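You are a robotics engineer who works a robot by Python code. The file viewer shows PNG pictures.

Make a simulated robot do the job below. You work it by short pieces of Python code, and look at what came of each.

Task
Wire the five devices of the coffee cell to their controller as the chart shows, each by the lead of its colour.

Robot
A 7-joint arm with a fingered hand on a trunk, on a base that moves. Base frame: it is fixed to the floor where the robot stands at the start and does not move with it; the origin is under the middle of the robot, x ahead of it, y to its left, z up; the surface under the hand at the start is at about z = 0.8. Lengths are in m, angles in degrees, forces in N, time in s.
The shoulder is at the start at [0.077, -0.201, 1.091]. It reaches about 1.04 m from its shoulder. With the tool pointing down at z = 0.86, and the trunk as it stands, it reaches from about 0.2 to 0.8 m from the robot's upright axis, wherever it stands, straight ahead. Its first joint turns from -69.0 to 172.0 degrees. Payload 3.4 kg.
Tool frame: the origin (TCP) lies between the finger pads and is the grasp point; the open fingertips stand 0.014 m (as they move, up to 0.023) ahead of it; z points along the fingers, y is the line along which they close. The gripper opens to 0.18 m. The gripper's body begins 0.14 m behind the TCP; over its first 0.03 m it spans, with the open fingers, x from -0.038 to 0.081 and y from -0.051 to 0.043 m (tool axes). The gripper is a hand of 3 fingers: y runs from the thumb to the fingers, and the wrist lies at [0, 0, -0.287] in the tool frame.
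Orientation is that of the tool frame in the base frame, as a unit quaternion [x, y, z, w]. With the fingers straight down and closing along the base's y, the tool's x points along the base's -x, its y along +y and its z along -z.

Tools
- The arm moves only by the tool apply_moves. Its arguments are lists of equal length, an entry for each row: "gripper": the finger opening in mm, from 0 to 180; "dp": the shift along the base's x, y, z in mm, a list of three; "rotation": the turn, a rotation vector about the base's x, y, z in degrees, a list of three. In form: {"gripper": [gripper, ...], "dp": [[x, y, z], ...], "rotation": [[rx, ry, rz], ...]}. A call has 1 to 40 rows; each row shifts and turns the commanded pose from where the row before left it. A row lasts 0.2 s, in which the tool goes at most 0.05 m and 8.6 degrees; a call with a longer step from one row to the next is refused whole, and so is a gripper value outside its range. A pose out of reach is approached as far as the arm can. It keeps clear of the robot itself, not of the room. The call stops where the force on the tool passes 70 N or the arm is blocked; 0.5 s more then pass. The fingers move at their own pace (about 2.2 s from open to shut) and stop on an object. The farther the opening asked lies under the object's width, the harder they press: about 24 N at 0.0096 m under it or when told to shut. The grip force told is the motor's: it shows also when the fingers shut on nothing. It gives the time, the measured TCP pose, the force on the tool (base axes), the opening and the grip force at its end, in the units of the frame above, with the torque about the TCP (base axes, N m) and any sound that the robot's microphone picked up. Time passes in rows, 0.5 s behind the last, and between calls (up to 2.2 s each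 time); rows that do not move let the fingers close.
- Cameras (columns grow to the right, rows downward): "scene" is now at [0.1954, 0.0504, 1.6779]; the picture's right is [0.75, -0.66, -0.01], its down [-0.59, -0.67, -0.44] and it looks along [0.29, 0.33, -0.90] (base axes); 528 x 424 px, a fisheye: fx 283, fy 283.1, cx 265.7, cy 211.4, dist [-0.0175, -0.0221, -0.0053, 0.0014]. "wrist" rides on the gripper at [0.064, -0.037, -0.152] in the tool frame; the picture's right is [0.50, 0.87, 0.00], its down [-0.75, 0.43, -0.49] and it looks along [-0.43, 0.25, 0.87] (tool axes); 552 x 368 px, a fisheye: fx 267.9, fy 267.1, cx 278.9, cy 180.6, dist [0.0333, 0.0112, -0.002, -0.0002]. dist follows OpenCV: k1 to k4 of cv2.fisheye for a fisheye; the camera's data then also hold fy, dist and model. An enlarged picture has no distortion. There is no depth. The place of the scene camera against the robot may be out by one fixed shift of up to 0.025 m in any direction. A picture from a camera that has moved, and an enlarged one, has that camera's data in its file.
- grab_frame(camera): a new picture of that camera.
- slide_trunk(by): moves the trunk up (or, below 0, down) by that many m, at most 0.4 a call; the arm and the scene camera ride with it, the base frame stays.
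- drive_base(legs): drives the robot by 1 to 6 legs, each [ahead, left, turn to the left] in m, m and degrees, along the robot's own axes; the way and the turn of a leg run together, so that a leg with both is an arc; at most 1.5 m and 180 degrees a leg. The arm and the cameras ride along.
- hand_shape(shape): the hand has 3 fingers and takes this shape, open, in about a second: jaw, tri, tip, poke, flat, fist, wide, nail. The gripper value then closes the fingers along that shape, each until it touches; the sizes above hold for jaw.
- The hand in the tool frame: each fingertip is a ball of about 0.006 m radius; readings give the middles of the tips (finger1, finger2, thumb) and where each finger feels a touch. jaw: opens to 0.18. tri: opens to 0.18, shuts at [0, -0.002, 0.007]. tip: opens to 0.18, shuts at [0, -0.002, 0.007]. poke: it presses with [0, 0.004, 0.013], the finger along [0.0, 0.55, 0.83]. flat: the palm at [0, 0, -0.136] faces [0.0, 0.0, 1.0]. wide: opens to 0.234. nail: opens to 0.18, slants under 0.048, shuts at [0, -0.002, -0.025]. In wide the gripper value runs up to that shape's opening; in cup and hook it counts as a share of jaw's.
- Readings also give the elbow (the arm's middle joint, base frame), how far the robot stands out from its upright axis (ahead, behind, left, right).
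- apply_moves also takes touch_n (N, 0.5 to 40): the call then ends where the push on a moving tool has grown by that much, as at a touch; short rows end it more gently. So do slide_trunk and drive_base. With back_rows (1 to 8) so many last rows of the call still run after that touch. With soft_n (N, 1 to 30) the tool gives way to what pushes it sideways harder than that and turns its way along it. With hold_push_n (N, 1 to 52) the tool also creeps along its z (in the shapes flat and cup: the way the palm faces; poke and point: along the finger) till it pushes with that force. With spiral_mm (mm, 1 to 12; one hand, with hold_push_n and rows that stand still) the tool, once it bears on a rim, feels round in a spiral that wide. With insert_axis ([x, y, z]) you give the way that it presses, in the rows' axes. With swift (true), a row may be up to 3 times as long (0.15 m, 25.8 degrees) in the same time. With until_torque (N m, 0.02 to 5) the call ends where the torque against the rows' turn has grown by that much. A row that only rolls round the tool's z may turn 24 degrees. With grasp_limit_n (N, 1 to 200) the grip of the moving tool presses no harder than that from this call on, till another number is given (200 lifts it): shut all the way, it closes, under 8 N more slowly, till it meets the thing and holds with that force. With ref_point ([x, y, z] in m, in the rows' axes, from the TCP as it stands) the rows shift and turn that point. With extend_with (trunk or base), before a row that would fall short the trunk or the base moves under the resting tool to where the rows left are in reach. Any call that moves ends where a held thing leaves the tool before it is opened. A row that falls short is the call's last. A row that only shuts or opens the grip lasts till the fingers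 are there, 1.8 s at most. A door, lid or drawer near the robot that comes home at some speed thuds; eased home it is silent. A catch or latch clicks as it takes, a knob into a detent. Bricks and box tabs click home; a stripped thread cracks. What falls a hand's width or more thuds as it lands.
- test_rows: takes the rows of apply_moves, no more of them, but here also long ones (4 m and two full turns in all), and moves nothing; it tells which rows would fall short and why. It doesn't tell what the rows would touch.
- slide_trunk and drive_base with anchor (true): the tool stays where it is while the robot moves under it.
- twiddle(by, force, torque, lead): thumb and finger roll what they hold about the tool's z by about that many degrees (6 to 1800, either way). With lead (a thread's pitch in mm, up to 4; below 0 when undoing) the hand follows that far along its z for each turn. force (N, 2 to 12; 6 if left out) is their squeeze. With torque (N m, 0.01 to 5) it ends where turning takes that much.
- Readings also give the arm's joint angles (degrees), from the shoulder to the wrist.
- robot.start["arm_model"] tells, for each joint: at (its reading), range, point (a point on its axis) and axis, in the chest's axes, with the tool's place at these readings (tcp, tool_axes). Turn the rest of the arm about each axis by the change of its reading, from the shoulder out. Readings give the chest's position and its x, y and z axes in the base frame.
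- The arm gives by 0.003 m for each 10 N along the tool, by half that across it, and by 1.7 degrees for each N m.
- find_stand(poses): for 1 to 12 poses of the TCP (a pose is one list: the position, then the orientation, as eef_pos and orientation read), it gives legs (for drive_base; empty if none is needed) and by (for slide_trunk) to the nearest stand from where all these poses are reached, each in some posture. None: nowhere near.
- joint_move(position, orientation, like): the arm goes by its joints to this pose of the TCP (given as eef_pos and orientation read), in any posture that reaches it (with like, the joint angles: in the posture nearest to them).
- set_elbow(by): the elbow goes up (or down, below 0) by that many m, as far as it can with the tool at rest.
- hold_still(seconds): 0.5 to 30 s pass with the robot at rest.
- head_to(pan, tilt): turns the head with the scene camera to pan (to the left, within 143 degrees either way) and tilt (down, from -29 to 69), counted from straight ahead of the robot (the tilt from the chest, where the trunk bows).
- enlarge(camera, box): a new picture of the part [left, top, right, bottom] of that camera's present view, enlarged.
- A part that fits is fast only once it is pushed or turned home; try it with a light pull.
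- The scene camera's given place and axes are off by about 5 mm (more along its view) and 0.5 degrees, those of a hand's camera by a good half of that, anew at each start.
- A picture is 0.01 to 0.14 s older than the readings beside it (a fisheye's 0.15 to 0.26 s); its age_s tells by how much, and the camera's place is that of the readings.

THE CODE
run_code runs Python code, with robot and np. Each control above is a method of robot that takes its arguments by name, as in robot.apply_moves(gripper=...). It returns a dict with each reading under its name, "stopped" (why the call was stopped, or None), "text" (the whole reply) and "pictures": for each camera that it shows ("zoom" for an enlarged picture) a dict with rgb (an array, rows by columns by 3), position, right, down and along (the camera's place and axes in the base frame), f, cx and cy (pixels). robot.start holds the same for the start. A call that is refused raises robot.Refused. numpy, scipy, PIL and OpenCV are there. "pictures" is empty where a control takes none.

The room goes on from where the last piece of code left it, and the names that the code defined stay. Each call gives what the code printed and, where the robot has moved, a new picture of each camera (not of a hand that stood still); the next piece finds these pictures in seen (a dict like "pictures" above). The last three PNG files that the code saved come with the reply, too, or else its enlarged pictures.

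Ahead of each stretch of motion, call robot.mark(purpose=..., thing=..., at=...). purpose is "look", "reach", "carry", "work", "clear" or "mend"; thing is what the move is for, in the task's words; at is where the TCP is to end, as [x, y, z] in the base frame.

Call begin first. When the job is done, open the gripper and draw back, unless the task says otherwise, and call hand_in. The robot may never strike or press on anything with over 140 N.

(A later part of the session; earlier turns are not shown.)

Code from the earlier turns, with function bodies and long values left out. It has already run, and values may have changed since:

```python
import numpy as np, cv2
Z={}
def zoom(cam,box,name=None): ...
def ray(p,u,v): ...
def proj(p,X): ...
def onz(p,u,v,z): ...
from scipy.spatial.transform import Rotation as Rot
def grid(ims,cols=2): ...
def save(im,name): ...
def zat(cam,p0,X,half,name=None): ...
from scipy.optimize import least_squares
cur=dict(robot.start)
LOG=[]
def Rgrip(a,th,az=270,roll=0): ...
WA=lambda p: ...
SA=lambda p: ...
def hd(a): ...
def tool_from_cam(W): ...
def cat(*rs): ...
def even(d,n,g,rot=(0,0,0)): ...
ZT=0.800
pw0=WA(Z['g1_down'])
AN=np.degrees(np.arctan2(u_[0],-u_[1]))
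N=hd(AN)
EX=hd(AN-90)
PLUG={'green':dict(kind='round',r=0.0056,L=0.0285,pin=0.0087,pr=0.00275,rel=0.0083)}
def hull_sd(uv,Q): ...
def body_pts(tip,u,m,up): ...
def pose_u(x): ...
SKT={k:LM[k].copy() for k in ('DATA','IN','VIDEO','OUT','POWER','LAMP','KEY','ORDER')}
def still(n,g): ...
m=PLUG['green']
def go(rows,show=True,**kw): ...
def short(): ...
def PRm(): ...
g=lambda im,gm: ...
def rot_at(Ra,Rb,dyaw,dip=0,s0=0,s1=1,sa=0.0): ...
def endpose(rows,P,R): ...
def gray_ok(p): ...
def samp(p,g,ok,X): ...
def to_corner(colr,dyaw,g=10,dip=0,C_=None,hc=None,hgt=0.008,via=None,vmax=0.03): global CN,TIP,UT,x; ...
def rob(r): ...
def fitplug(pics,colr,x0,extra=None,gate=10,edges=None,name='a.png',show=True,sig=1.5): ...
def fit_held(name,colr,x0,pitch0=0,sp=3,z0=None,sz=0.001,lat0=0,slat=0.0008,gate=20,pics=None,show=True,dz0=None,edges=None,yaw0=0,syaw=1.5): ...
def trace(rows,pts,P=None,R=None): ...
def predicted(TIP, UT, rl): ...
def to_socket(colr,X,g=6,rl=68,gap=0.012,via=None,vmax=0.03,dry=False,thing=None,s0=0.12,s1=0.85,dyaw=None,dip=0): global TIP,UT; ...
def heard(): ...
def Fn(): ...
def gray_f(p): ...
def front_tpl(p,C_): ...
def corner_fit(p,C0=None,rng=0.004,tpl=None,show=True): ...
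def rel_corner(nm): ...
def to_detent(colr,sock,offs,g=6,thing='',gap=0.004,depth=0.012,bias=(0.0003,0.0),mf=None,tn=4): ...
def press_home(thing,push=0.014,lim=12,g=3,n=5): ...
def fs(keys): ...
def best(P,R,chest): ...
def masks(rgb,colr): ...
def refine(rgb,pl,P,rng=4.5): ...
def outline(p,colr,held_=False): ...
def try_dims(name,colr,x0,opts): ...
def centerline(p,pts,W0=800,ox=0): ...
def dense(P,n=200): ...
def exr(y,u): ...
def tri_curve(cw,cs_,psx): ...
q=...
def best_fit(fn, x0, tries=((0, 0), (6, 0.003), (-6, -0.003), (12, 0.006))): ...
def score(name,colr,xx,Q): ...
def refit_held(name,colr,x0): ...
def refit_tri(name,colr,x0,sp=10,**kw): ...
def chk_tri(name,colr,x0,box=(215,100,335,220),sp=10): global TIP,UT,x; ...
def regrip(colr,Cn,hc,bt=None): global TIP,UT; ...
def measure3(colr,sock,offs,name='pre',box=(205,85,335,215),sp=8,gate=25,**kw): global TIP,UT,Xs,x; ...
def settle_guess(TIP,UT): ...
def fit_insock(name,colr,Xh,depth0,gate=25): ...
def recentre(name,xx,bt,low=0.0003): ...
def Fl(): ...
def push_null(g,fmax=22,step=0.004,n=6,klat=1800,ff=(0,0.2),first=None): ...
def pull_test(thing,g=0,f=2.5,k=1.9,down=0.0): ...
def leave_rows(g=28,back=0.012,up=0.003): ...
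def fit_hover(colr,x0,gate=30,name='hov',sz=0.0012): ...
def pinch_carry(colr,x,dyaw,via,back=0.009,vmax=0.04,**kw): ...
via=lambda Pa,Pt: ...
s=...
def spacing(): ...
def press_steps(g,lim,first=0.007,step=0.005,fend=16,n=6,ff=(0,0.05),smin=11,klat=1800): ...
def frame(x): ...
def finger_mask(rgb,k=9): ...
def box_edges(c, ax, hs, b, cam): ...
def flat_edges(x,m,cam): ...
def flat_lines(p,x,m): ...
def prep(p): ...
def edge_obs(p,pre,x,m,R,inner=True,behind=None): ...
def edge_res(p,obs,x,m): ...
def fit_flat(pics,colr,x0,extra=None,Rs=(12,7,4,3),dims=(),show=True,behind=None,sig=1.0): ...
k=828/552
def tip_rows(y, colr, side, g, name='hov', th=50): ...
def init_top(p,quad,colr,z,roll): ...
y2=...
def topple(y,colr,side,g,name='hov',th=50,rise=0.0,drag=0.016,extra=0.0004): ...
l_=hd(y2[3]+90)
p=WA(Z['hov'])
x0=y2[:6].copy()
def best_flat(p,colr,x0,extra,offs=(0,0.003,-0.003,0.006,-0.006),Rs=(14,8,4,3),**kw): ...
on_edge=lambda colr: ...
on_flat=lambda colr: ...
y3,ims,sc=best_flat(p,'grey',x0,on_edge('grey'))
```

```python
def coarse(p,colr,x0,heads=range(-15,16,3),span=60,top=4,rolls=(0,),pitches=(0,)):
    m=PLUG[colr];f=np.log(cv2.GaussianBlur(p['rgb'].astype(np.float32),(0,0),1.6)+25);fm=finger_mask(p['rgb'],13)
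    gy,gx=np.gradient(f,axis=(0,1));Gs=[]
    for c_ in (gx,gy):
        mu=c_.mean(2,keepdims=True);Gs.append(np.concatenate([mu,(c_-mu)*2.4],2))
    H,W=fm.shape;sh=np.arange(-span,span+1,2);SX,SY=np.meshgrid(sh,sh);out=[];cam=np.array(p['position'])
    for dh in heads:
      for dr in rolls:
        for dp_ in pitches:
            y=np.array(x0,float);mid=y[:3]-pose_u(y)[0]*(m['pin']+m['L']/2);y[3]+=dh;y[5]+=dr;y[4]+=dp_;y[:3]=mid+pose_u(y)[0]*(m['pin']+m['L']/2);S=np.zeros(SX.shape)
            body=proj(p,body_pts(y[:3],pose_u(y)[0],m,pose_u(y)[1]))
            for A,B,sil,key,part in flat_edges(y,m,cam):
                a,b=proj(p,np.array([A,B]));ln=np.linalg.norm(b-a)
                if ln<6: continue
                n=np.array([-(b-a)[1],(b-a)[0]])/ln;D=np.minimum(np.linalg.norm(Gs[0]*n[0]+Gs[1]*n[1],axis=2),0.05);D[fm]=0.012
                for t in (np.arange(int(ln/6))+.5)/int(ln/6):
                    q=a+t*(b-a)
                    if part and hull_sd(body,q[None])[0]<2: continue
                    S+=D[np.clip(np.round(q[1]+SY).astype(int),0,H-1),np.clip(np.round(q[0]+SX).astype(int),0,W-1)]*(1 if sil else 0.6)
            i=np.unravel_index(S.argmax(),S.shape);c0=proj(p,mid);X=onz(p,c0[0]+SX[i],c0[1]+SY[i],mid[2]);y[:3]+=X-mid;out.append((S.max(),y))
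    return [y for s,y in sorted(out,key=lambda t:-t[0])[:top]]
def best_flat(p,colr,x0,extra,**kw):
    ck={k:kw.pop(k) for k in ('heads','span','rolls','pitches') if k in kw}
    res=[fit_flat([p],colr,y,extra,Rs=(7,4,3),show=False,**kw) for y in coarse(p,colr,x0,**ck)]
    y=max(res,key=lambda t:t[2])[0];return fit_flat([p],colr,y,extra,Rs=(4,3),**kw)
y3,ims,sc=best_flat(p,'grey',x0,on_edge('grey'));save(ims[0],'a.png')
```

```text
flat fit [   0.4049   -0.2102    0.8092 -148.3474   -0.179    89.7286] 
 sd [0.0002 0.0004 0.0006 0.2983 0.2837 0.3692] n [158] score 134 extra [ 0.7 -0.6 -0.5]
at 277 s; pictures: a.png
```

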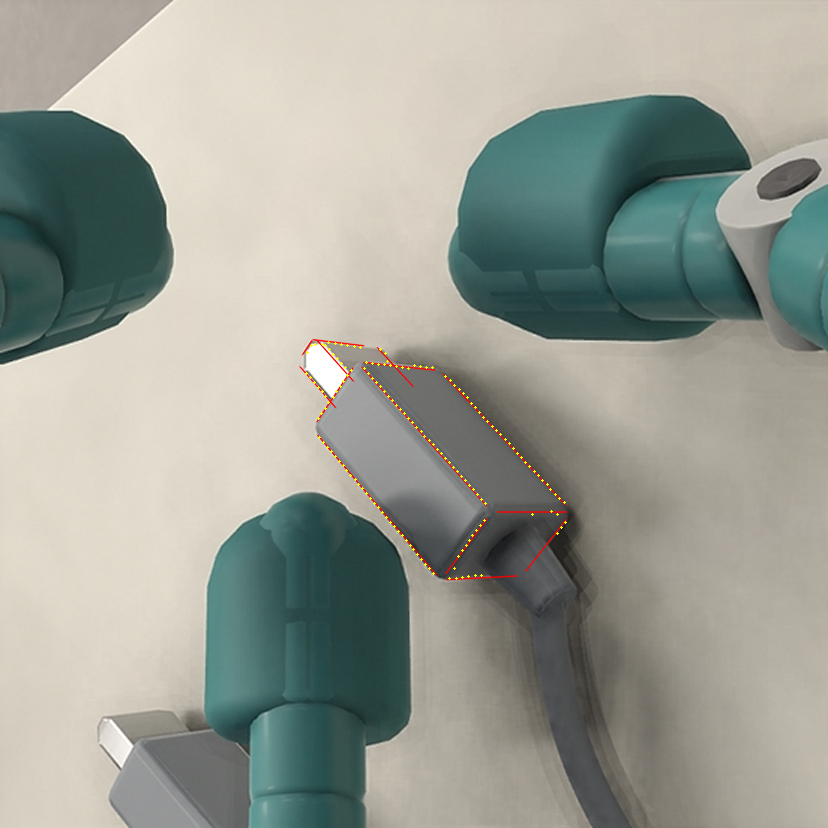

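```python
def topple(y,colr,side,g,name='hov',th=50,drag=0.021,extra=0.0003,x0=0.0025):
    # side=+1: tip it to the right with the right finger; -1: to the left with the left finger
    m=PLUG[colr];Pc,Rc=tool_from_cam(Z[name]);Rg=Rgrip(y[3],th);l_=hd(y[3]+90)*side;u=hd(y[3])
    ft=np.array(cur['fingertips']);f=(ft[0]*[1,1,1]+ft[1]*[-1,1,1])/2*[side,1,1]
    top=y[:3]-u*(m['pin']+m['L']/2)+[0,0,m['w']/2]
    c=top-l_*x0-l_*0.0024-u*0.0034+[0,0,0.0068]
    T0=c-Rg.apply(f)+[0,0,0.003];rv=np.degrees((Rg*Rc.inv()).as_rotvec());d=T0-Pc;n=max(1,int(np.ceil(np.linalg.norm(rv)/7)),int(np.ceil(np.linalg.norm(d)/0.015)))
    robot.mark(purpose="work",thing=f"{colr} plug: tip it onto its wide side",at=list(T0-l_*drag))
    first=cat(even([0,0,d[2]],1,g),even([d[0],d[1],0],n,g,rv)) if d[2]>0.001 else cat(even([d[0],d[1],d[2]*0.8],n,g,rv),even([0,0,d[2]*0.2-0.0015],1,g))
    go(cat(first,even([0,0,-0.006],4,g)),False,touch_n=1.0);short();print('rest height vs plan',round((PRm()[0][2]-T0[2]+0.003)*1000,1))
    go(cat(even(-l_*0.002+[0,0,-extra],1,g),even(-l_*0.010,2,g),even(-l_*(drag-0.012)+[0,0,-0.003],2,g),still(1,g)),False);short()
    Z[name]=zoom('wrist',[230,105,360,235]);save(cv2.resize(Z[name]['rgb'],None,fx=1.5,fy=1.5,interpolation=cv2.INTER_CUBIC),'a.png')
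topple(y3[:6],'grey',1,34)
```

```text
t 279.7 P [0.4343, -0.2129, 0.838] F [0.2, -0.5, 0.6] open 0.0342 grip 0.0 tips [[19.3, 11.1, 7.3], [-20.5, 11.4, 6.9], [0.3, -24.0, 7.1]] ['touch: [[0.0175, 0.0146, 0.0146], -, -]'] stopped in row 6: the force on the tool changed by as much as was asked; the commanded pose now lies on the row's line, as far along as the tool got
rest height vs plan 0.9
 t 281.2 P [0.4225, -0.1929, 0.8352] F [0.5, -0.4, 0.3] open 0.0347 grip 0.0 tips [[20.6, 11.3, 8.0], [-20.5, 11.4, 6.9], [0.3, -24.0, 7.1]] []
at 281 s; pictures: scene, wrist, a.png
```

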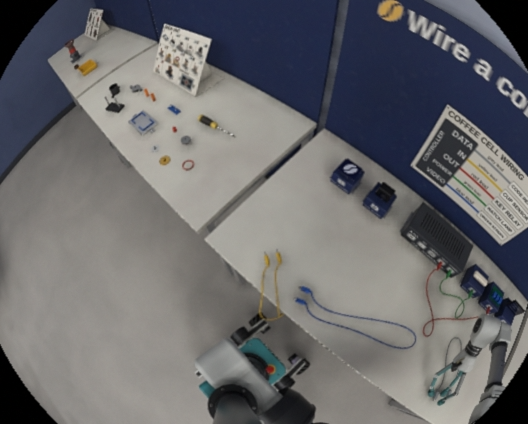

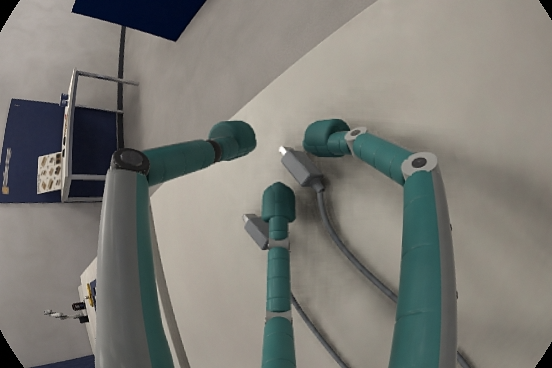

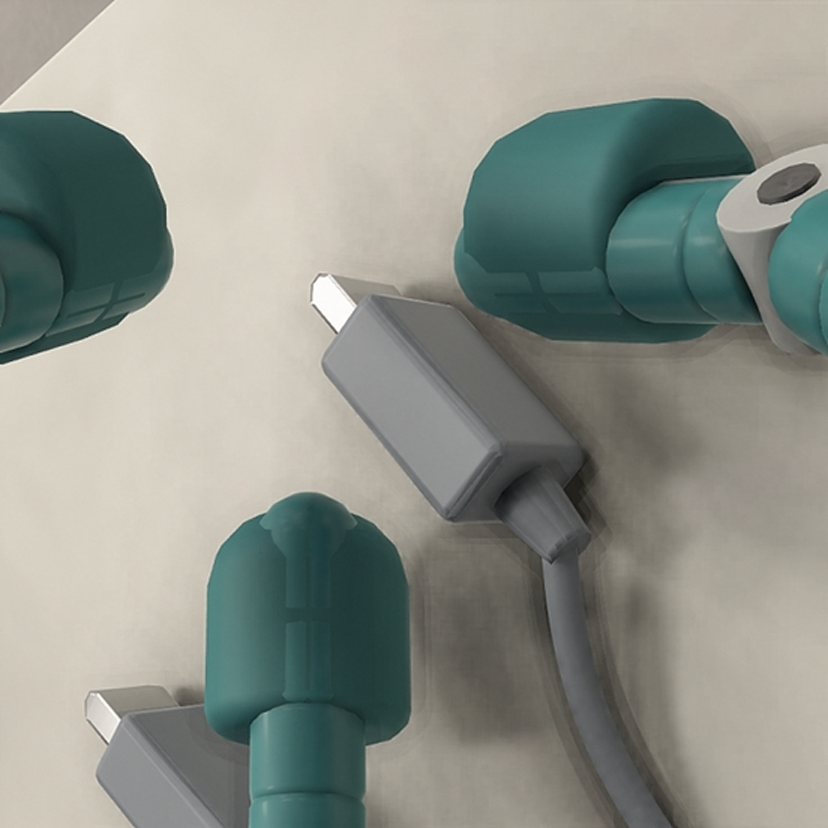

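```python
p=WA(Z['hov']);y4,ims,sc=best_flat(p,'grey',y3[:6],on_edge('grey'))
old=[l for l in LOG if abs(l.get('clock',0)-276.2)<0.05][0];print(old['pictures'].keys())
pw0=WA(old['pictures']['wrist'])
q=dict(p);q['position']=pw0['position']
Pc0,Rc0=tool_from_cam(old['pictures']['wrist']);Pc1,Rc1=tool_from_cam(Z['hov']);Rr=Rc0*Rc1.inv()
for k_ in ('right','down','along'): q[k_]=Rr.apply(np.array(p[k_]))
k=1.5;m=PLUG['grey']
def pts_of(y,th,sl):
    u=hd(y[3]);l=hd(y[3]+90);piv=y[:3]-l*(m['h']/2-0.0005+sl);piv[2]=y[2]-m['w']/2
    Rt=Rot.from_rotvec(u*np.radians(th));c=piv+Rt.apply(l*(m['h']/2-0.0005)+[0,0,m['w']/2]);up=Rt.apply([0,0,1]);s=Rt.apply(l)
    return np.array([c+up*0.0055,c-u*m['pin']+up*(m['w']/2-0.0005)+s*0.0051,c-u*m['pin']+up*(m['w']/2-0.0005)-s*0.0051,c-u*(m['pin']+m['L']+m['rel'])])
obs=np.array([(209,465),(209,548),(265,486),(430,724)])
s=least_squares(lambda v:(((proj(q,pts_of(np.r_[y3[:3]+hd(y3[3])*v[2]/1000,y3[3]+v[3]],v[0],v[1]/1000))+.5)*k-obs).ravel()),[20,0,0,0]);print('tilt, slide, along, yaw',s.x,s.fun.round(1))
```

```text
flat fit [   0.402    -0.2055    0.809  -150.1398   -0.2146   89.6333] 
 sd [0.0002 0.0004 0.0005 0.2922 0.2801 0.3643] n [175] score 142 extra [ 0.5 -0.7 -0.7]
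dict_keys([])
Traceback (most recent call last):
  File "code171", line 3, in <module>
    pw0=WA(old['pictures']['wrist'])
           ~~~~~~~~~~~~~~~^^^^^^^^^
KeyError: 'wrist'
at 281 s; pictures: none, as the robot has not moved
```

```python
q=dict(p);Pc1,Rc1=tool_from_cam(Z['hov']);Rc0=Rot.from_quat(old['orientation']);Rr=Rc0*Rc1.inv()
q['position']=np.array(old['eef_pos'])+Rr.apply(np.array(p['position'])-Pc1)
for k_ in ('right','down','along'): q[k_]=Rr.apply(np.array(p[k_]))
k=1.5;m=PLUG['grey']
def pts_of(y,th,sl):
    u=hd(y[3]);l=hd(y[3]+90);piv=y[:3]-l*(m['h']/2-0.0005+sl);piv[2]=y[2]-m['w']/2
    Rt=Rot.from_rotvec(u*np.radians(th));c=piv+Rt.apply(l*(m['h']/2-0.0005)+[0,0,m['w']/2]);up=Rt.apply([0,0,1]);s=Rt.apply(l)
    return np.array([c+up*0.0055,c-u*m['pin']+up*(m['w']/2-0.0005)+s*0.0051,c-u*m['pin']+up*(m['w']/2-0.0005)-s*0.0051,c-u*(m['pin']+m['L']+m['rel'])])
obs=np.array([(209,465),(209,548),(265,486),(430,724)])
for t0 in (0,30,60):
    s=least_squares(lambda v:np.r_[((proj(q,pts_of(np.r_[y3[:3]+hd(y3[3])*v[2]/1000,y3[3]+v[3]],v[0],v[1]/1000))+.5)*k-obs).ravel(),v[3]*0.5],[t0,0,0,0]);print('tilt, slide, along, yaw',s.x.round(1),s.fun.round(1))
print(((proj(p,pts_of(y4,0,0))+.5)*k).round())
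```

```text
tilt, slide, along, yaw [12.6  0.9 -0.2  0.3] [-2.   2.   0.6 -5.4 -4.5 -2.   4.6  5.1  0.1]
tilt, slide, along, yaw [12.6  0.9 -0.2  0.3] [-2.   2.   0.6 -5.4 -4.5 -2.   4.6  5.1  0.1]
tilt, slide, along, yaw [12.6  0.9 -0.2  0.3] [-2.   2.   0.6 -5.4 -4.5 -2.   4.6  5.1  0.1]
[[312. 279.]
 [319. 361.]
 [365. 293.]
 [569. 544.]]
at 281 s; pictures: none, as the robot has not moved
```

```python
l0=[l for l in LOG if abs(l.get('clock',0)-258.4)<0.05][0]
w=seen['wrist'];pw0=WA(w);Pc,Rc=tool_from_cam(w)
def on_finger_plane(u,v,ang,off):
    o,d=ray(pw0,u,v);o=Rc.inv().apply(o-Pc);d=Rc.inv().apply(d);rad=np.array([np.cos(np.radians(ang)),np.sin(np.radians(ang)),0]);n=np.array([-rad[1],rad[0],0])
    n=n*np.sign(o@n);t=(off-o@n)/(d@n);X=o+t*d;return np.round([X@rad*1000,X[2]*1000],1)
# pixels of the joints with the fingers on a plug (opening about 13), from earlier wrist pictures
for nm,(u,v),ang in (('f1 distal',(337,141),30),('f1 knuckle',(399,165),30),('f1 knuckle outer',(415,160),30),('f1 base',(425,368),30),('thumb distal',(233,157),270),('thumb knuckle',(148,166),270),('thumb outer',(133,163),270)):
    print(nm,[on_finger_plane(u,v,ang,o).tolist() for o in ((0.007,0.008) if 'outer' not in nm and 'base' not in nm else (0,0.004))])
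for nm,(u,v),ang in (('f1 knuckle g34',(421,162),30),('thumb knuckle g34',(130,157),270)): print(nm,on_finger_plane(u,v,ang,0.0075))
s0=SA(seen['scene']);b=zat('scene',s0,Pc+Rc.apply([0,0,-0.1]),50);save(cv2.resize(b['rgb'],None,fx=1.6,fy=1.6,interpolation=cv2.INTER_CUBIC),'a.png')
```

```text
f1 distal [[39.4, -20.5], [39.3, -22.7]]
f1 knuckle [[56.1, -65.5], [55.8, -67.0]]
f1 knuckle outer [[65.2, -57.4], [63.5, -63.1]]
f1 base [[36.5, -132.1], [36.6, -133.2]]
thumb distal [[30.1, -30.9], [30.2, -32.9]]
thumb knuckle [[58.9, -69.2], [58.6, -70.6]]
thumb outer [[67.2, -62.3], [65.4, -67.7]]
f1 knuckle g34 [ 63.1 -70.9]
thumb knuckle g34 [ 66.4 -70. ]
at 281 s; pictures: a.png
```

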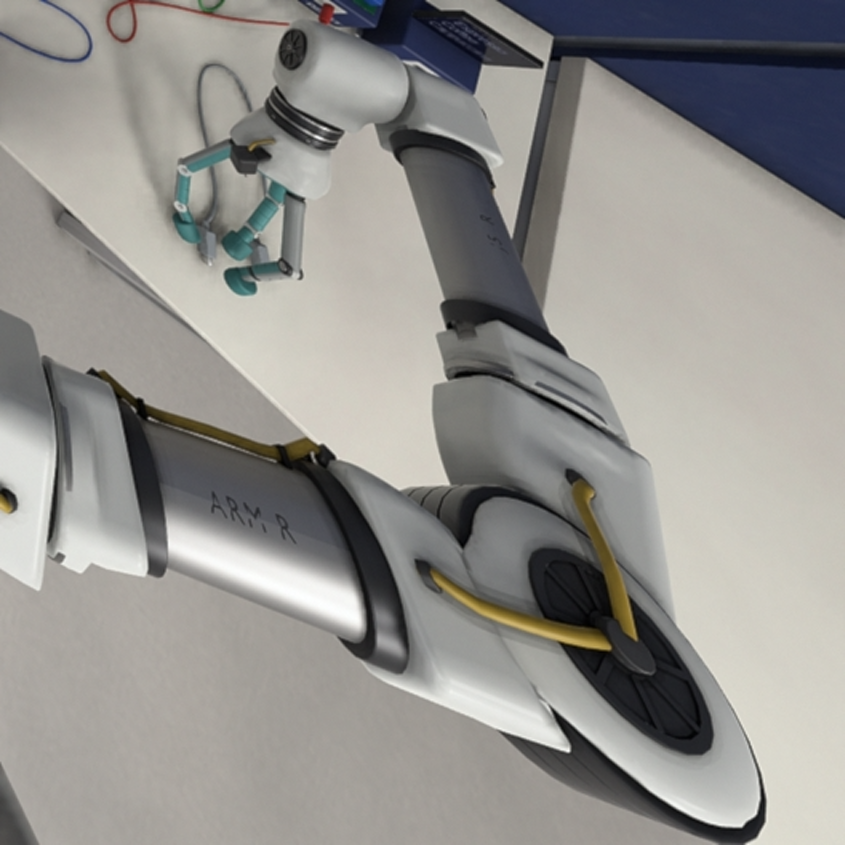

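```python
def topple(y,colr,side,g=14,name='hov',th=50,press=0.0008,x0=0.004,thmax=58,g_end=30,half=0.0113):
    # side=+1: tip it to the right, led by the right finger; -1: to the left, led by the left finger
    m=PLUG[colr];Pc,Rc=tool_from_cam(Z[name]);Rg=Rgrip(y[3],th);l_=hd(y[3]+90)*side;u=hd(y[3])
    f=np.array([half*side,0.0064,0.007])
    top=y[:3]-u*(m['pin']+m['L']/2)+[0,0,m['w']/2]
    c=top-l_*x0-l_*0.0024-u*0.0034+[0,0,0.0068]
    T0=c-Rg.apply(f)+[0,0,0.003];rv=np.degrees((Rg*Rc.inv()).as_rotvec());d=T0-Pc;n=max(2,int(np.ceil(np.linalg.norm(rv)/7)),int(np.ceil(np.linalg.norm(d)/0.015)))
    robot.mark(purpose="work",thing=f"{colr} plug: tip it onto its wide side",at=list(T0-l_*0.02))
    g0=float(np.round(cur['opening']*1000))
    first=cat(even([0,0,d[2]],1,g0),even([d[0],d[1],0],n,g,rv)) if d[2]>0.001 else cat(even([d[0],d[1],d[2]*0.8],n,g,rv),even([0,0,d[2]*0.2-0.0015],1,g))
    go(cat(first,even([0,0,-0.006],4,g)),False,touch_n=1.0);short();print('rest height vs plan',round((PRm()[0][2]-T0[2]+0.003)*1000,1))
    H=m['w']+0.0068;pts=[]
    for t_ in np.radians(np.linspace(0,thmax,6)):
        t=min(m['h']/2-x0+0.0068*t_,0.3*m['w']);pts.append(l_*(-H*np.sin(t_)+t*np.cos(t_))+[0,0,H*np.cos(t_)+t*np.sin(t_)])
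    D=np.diff(pts,axis=0);D[0,2]-=press
    go(cat(*[even(e,1,g) for e in D],still(1,g)),False);short()
    Z['mid']=zoom('wrist',[230,105,360,235]);Z['mid_s']=zat('scene',SA(seen['scene']),top,14)
    save(grid([cv2.resize(Z['mid']['rgb'],(800,800),interpolation=cv2.INTER_CUBIC),cv2.resize(Z['mid_s']['rgb'],(800,800),interpolation=cv2.INTER_CUBIC)]),'a.png')
topple(y4[:6],'grey',1)
```

```text
t 283.2 P [0.4285, -0.1944, 0.8334] F [-0.5, 0.5, 1.5] open 0.0149 grip 0.0 tips [[11.1, 5.3, 6.5], [-10.8, 6.8, 7.1], [0.4, -14.7, 7.0]] ['touch: [[0.0087, 0.008, 0.014], -, -]'] stopped in row 7: the force on the tool changed by as much as was asked; the commanded pose now lies on the row's line, as far along as the tool got
rest height vs plan -0.3
 t 284.8 P [0.4177, -0.1799, 0.8241] F [0.1, -0.1, 1.0] open 0.0151 grip 0.0 tips [[11.9, 7.1, 7.6], [-11.6, 6.8, 6.6], [0.4, -14.7, 7.0]] []
at 285 s; pictures: scene, wrist, a.png
```

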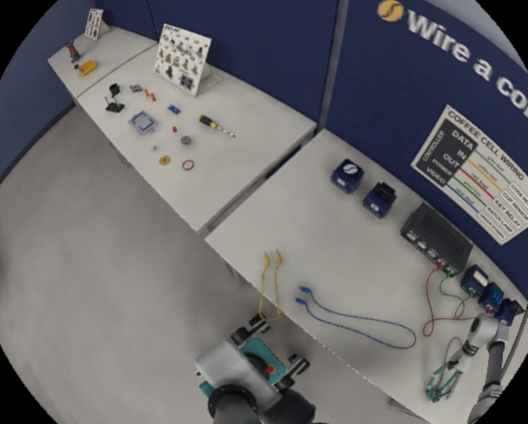

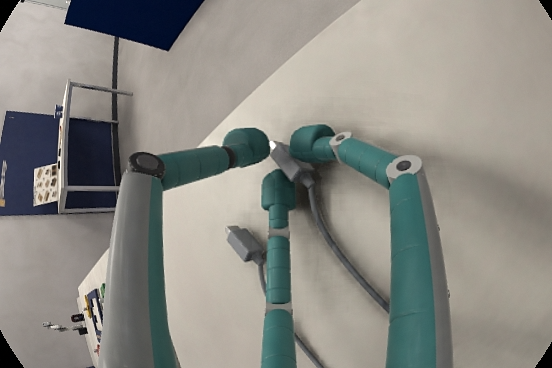

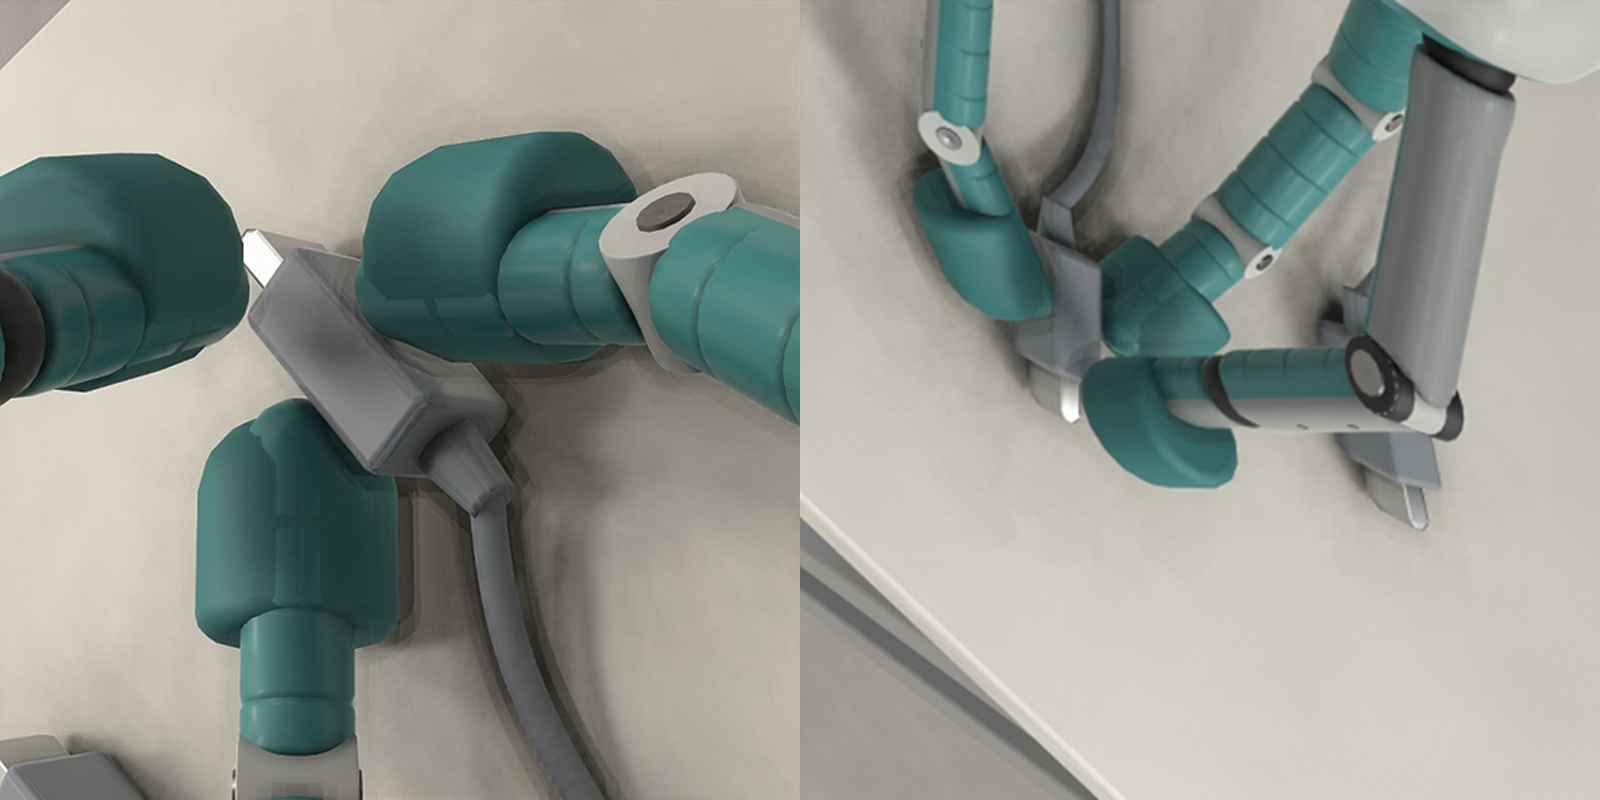

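```python
p=WA(Z['mid']);x0=y4[:6].copy();x0[:3]-=hd(x0[3]+90)*0.01
y5,ims,sc=best_flat(p,'grey',x0,lambda v,u:[(v[2]-ZT-0.0085)/0.001,v[4]/0.5,(v[5]-90)/10]);save(ims[0],'a.png')
Pc,Rc=tool_from_cam(Z['mid']);mid=y5[:3]-hd(y5[3])*0.0232;l_=hd(y5[3]+90)
print('plug moved left',(mid-(y4[:3]-hd(y4[3])*0.0232))@l_*1000)
for f in cur['fingertips']:
    F=Pc+Rc.apply(f);print('finger along,left,z',np.round([(F-mid)@hd(y5[3])*1000,(F-mid)@l_*1000,(F[2]-mid[2])*1000+8.5],1))
for r_ in (30,60,-30,-60):
    print(r_,robot.test_rows(**even([0,0,0.01+abs(r_)*0.0004],8,12,hd(y5[3])*r_))['text'].split('\n')[0][:200])
Pd=SKT['DATA']-N*0.04
for el,off in ((12,40),(12,25)):
    Rr=Rot.from_rotvec(-EX*np.radians(el))*Rgrip(AN,90-off,270,roll=-90)
    print('tool z',Rr.apply([0,0,1]).round(2),'x',Rr.apply([1,0,0]).round(2),[ (k,robot.find_stand(poses=[list(map(float,SKT[k]-N*0.035))+list(Rr.as_quat())])['text'].replace('\n',' '),np.round(best(SKT[k]-N*0.035,Rr,None)[0])) for k in ('DATA','CODE','VIDEO','ORDER')])
```

```text
flat fit [   0.3941   -0.1898    0.8087 -152.2045   -0.296    91.1363] 
 sd [0.0002 0.0004 0.0005 0.2606 0.4112 0.5539] n [126] score 118 extra [ 0.2 -0.6  0.1]
plug moved left -16.761704585533078
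finger along,left,z [ -1.9 -10.1  13.9]
finger along,left,z [-3.2 13.4 14.7]
finger along,left,z [11.4  1.9 30.9]
30 would fall short: row 4, 5, 6, 7, 8 (row 4: joint 3, 7 at its end (1 is at the shoulder); short by 0.002 m and 4.0 degrees; another posture of the arm reaches the last pose; with extend_with the robot
60 would fall short: row 2, 3, 4, 5, 6, 7, 8 (row 2: joint 3, 7 at its end (1 is at the shoulder); short by 0.003 m and 6.0 degrees; another posture of the arm reaches the last pose; with extend_with the
-30 would fall short: row 7, 8 (row 7: joint 3, 6 at its end (1 is at the shoulder); short by 0.003 m and 3.0 degrees; another posture of the arm reaches the last pose; with extend_with the robot looks fo
-60 would fall short: row 4, 5, 6, 7, 8 (row 4: joint 3, 6 at its end (1 is at the shoulder); short by 0.004 m and 5.0 degrees; the last pose is in reach with the trunk moved by -0.1 m; with extend_with t
tool z [ 0.81 -0.56 -0.16] x [0.21 0.02 0.98] [('DATA', 'legs: [] by: 0.0', np.float64(13.0)), ('CODE', 'legs: [] by: -0.1', np.float64(2.0)), ('VIDEO', 'legs: [] by: 0.0', np.float64(15.0)), ('ORDER', 'legs: [] by: 0.0', np.float64(22.0))]
tool z [ 0.92 -0.33 -0.19] x [0.21 0.02 0.98] [('DATA', 'legs: [] by: 0.0', np.float64(17.0)), ('CODE', 'legs: [] by: 0.0', np.float64(10.0)), ('VIDEO', 'legs: [] by: 0.0', np.float64(18.0)), ('ORDER', 'legs: [] by: 0.0', np.float64(35.0))]
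at 285 s; pictures: scene, wrist, a.png
```

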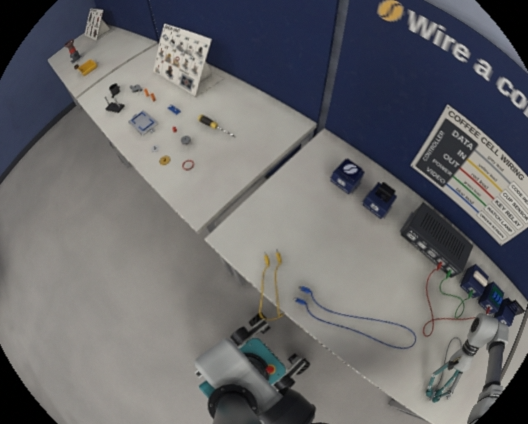

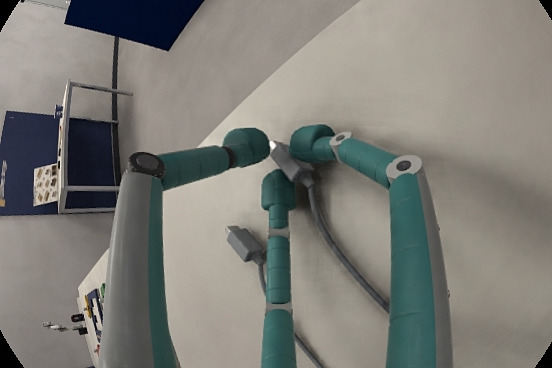

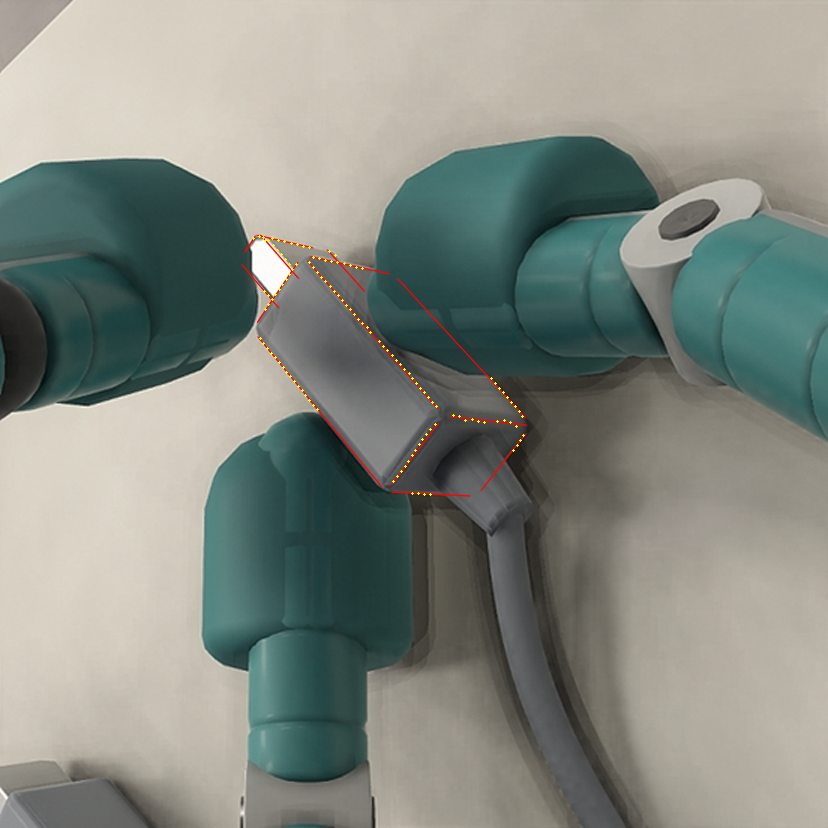

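```python
import inspect
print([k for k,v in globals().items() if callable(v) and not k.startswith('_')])
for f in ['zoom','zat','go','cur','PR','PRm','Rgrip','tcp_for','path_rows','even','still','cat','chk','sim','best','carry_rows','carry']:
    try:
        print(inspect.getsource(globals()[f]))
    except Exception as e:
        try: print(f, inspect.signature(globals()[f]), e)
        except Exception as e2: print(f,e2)
a=robot.grab_frame(camera='scene'); b=robot.grab_frame(camera='wrist')
from PIL import Image
Image.fromarray(a['pictures']['scene']['rgb']).resize((1056,848)).save('s.png')
Image.fromarray(b['pictures']['wrist']['rgb']).resize((1104,736)).save('w.png')
```

```text
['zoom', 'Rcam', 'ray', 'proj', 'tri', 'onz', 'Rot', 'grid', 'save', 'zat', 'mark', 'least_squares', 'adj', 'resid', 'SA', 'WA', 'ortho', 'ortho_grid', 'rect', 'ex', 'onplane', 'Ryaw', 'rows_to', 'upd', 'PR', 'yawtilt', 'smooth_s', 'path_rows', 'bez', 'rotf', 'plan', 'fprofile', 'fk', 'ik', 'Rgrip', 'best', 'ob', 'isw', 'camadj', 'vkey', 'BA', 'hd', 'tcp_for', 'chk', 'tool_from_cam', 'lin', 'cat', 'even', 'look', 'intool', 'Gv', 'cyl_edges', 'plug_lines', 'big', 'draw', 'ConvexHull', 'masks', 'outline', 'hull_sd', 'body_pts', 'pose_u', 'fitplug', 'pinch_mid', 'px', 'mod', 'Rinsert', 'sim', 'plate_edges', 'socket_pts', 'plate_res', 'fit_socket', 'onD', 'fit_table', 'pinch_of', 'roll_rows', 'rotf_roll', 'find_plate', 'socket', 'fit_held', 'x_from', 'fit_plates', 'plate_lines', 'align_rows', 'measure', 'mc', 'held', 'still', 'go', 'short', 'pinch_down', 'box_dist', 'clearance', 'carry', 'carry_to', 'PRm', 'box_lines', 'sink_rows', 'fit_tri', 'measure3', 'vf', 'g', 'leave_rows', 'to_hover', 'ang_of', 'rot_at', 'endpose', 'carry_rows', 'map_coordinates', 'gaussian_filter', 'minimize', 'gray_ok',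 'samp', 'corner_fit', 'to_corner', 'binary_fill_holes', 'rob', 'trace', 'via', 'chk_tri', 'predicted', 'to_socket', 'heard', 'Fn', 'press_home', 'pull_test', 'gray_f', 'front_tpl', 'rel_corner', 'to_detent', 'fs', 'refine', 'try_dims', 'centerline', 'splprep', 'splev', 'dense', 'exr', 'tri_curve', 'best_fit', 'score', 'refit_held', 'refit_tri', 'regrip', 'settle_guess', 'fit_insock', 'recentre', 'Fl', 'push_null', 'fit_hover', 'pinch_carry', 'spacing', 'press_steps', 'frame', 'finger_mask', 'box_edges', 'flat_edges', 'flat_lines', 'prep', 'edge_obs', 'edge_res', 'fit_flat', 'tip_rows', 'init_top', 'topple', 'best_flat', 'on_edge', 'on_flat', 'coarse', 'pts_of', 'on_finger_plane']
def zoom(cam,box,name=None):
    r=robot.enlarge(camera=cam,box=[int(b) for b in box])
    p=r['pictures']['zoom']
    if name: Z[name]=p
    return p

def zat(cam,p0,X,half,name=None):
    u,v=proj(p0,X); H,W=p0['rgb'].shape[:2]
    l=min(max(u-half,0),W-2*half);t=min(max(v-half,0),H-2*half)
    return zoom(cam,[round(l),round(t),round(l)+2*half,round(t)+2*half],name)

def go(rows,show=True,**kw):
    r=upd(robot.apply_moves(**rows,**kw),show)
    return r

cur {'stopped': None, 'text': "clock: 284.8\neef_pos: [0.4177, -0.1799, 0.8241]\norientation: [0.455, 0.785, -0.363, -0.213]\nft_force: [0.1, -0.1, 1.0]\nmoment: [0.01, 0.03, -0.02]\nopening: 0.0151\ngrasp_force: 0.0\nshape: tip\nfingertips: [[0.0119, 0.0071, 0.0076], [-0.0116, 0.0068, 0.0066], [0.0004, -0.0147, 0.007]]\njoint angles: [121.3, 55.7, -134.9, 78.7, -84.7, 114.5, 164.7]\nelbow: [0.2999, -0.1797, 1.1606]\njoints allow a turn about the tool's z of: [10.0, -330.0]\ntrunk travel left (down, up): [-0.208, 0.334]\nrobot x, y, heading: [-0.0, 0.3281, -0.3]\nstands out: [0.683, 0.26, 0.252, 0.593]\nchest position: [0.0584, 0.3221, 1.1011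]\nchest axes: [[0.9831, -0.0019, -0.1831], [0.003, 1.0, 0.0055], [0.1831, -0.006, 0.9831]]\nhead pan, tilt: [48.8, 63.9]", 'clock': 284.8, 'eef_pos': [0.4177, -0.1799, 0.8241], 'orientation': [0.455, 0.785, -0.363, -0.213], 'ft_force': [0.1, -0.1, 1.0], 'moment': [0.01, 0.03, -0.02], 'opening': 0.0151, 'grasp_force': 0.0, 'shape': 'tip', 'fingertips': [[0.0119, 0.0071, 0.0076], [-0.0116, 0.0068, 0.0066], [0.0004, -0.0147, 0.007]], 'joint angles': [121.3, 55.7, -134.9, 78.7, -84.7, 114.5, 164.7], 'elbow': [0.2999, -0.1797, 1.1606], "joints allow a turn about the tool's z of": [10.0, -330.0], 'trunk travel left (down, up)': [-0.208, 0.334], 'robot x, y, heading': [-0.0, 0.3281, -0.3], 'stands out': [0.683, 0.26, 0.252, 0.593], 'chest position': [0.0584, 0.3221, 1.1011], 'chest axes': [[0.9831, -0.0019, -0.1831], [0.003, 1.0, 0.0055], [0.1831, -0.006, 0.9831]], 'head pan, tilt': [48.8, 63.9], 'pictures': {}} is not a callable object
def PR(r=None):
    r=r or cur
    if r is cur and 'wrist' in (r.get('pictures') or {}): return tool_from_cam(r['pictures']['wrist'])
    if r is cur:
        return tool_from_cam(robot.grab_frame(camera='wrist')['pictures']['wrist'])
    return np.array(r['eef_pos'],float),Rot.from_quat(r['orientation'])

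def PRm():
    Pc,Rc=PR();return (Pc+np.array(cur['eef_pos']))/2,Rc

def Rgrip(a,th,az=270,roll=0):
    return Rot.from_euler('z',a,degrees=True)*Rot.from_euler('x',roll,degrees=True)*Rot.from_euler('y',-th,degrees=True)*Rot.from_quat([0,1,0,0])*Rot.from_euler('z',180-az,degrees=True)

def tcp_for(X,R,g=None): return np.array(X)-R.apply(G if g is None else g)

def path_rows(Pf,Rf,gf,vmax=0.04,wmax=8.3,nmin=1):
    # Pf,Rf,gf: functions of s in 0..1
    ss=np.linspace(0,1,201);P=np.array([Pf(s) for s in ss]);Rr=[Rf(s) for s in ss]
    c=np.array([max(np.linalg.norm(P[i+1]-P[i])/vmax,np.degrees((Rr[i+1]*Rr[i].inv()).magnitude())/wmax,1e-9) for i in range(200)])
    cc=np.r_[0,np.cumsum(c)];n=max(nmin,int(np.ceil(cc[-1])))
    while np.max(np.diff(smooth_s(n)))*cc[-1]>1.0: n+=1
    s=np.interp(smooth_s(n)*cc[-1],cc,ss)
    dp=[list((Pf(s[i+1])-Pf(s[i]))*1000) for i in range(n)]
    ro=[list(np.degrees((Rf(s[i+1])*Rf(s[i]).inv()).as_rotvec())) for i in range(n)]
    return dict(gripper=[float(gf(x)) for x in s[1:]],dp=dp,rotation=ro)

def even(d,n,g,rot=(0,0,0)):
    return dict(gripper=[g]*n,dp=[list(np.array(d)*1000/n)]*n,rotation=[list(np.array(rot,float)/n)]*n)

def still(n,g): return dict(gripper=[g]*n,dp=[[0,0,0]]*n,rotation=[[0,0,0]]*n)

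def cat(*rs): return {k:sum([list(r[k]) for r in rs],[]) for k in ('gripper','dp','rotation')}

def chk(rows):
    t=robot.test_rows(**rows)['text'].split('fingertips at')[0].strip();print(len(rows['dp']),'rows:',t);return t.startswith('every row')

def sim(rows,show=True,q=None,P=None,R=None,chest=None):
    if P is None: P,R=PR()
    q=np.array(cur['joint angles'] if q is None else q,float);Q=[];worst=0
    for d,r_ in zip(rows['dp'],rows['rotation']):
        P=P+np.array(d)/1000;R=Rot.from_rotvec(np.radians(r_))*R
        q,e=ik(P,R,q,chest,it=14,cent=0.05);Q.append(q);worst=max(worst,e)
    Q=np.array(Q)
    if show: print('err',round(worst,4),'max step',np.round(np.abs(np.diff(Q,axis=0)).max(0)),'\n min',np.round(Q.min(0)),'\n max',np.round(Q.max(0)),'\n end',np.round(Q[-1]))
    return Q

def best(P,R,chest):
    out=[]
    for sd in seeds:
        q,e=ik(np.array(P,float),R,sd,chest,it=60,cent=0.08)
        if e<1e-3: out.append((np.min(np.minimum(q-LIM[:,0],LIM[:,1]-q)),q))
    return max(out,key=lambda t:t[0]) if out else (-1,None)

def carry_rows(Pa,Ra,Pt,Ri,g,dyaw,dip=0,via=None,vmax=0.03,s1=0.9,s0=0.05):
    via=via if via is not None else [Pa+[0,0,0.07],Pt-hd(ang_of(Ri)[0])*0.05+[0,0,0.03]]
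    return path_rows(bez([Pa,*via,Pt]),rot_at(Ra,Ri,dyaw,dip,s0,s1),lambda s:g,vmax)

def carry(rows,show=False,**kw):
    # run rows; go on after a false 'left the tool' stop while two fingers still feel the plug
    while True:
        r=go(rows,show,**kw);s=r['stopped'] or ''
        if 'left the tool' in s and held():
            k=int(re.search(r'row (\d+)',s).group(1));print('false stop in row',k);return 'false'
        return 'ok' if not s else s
at 285 s; pictures: s.png, w.png
```

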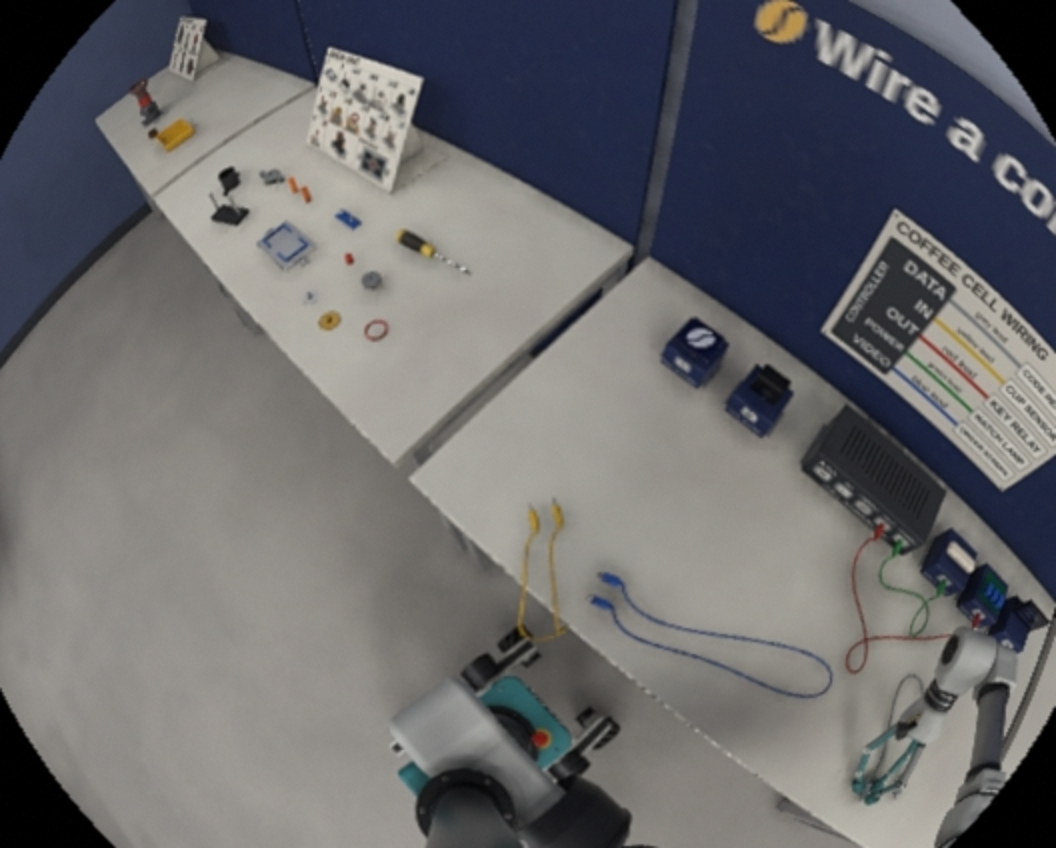

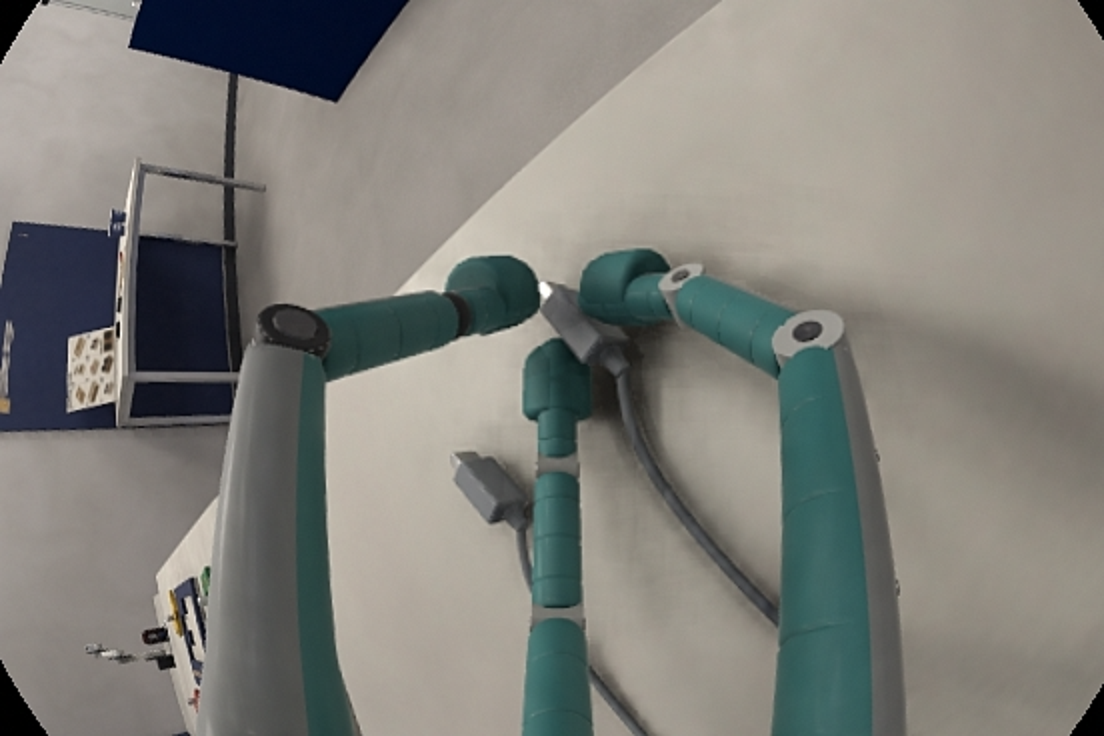

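```python
p=zoom('wrist',[205,115,335,275],'now');save(g(p['rgb'],0.8),'a.png')
p=zoom('scene',[395,215,475,285],'sk');save(g(p['rgb'],0.8),'b.png')
p=zoom('scene',[285,275,325,315],'bl');save(g(p['rgb'],0.8),'c.png')
```

```text
at 285 s; pictures: a.png, b.png, c.png
```

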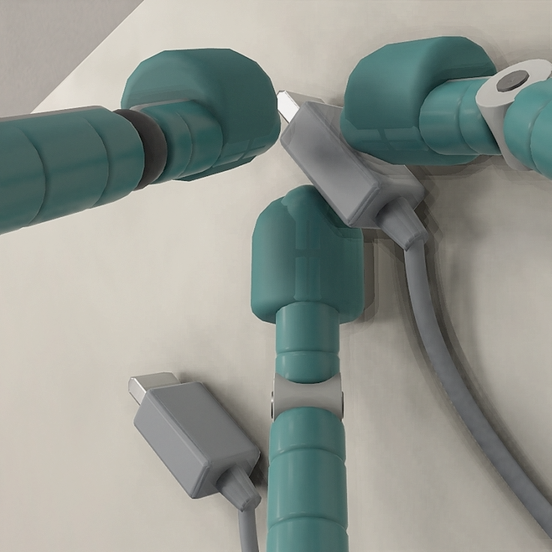

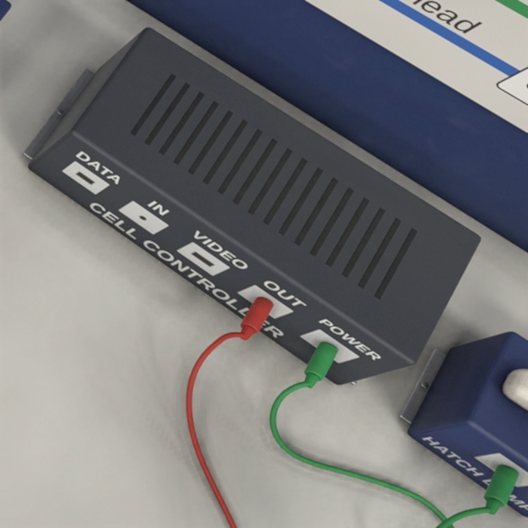

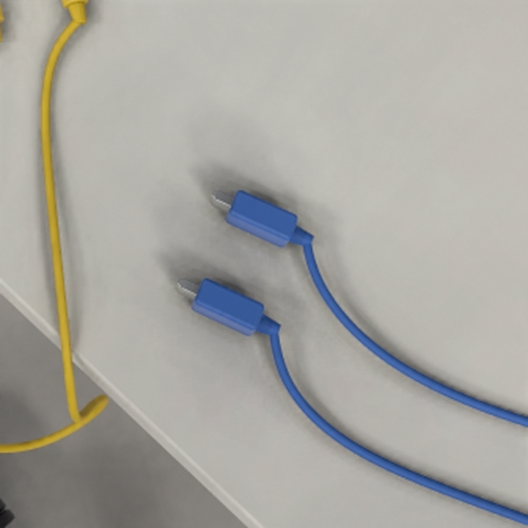

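```python
def topmap(x0=0.25,x1=0.9,y0=-0.4,y1=0.7,res=0.001,z=0.802,name='a.png',pts=None):
    p0=robot.grab_frame(camera='scene')['pictures']['scene'];pa=SA(p0)
    ys=np.arange(y1,y0,-res);xs=np.arange(x1,x0,-res);Y,X=np.meshgrid(ys,xs);W3=np.c_[X.ravel(),Y.ravel(),np.full(X.size,z)]
    uv=proj(pa,W3).astype(np.float32);im=cv2.remap(p0['rgb'],uv[:,0].reshape(X.shape),uv[:,1].reshape(X.shape),cv2.INTER_CUBIC)
    H,W=p0['rgb'].shape[:2]
    for l in range(220,528,100):
        for t in range(140,424,90):
            bx=[min(l,W-120),min(t,H-110)];bx+= [bx[0]+120,bx[1]+110]
            q=SA(zoom('scene',bx));u=proj(q,W3).astype(np.float32);h,w=q['rgb'].shape[:2]
            ok=((u[:,0]>2)&(u[:,0]<w-3)&(u[:,1]>2)&(u[:,1]<h-3)).reshape(X.shape)
            if ok.any():
                r_=cv2.remap(q['rgb'],u[:,0].reshape(X.shape),u[:,1].reshape(X.shape),cv2.INTER_LINEAR);im[ok]=r_[ok]
    for v in np.arange(np.ceil(x0*10)/10,x1,0.1):
        r_=int((x1-v)/res);cv2.line(im,(0,r_),(im.shape[1],r_),(120,120,120),1);cv2.putText(im,f'{v:.1f}',(2,r_-2),0,0.45,(255,0,0),1)
    for v in np.arange(np.ceil(y0*10)/10,y1,0.1):
        c_=int((y1-v)/res);cv2.line(im,(c_,0),(c_,im.shape[0]),(120,120,120),1);cv2.putText(im,f'{v:.1f}',(c_+2,12),0,0.45,(255,0,0),1)
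    if pts is not None:
        for P_ in pts: cv2.circle(im,(int((y1-P_[1])/res),int((x1-P_[0])/res)),2,(255,0,255),-1)
    save(im,name);return im
TM=topmap()
```

```text
at 285 s; pictures: a.png
```

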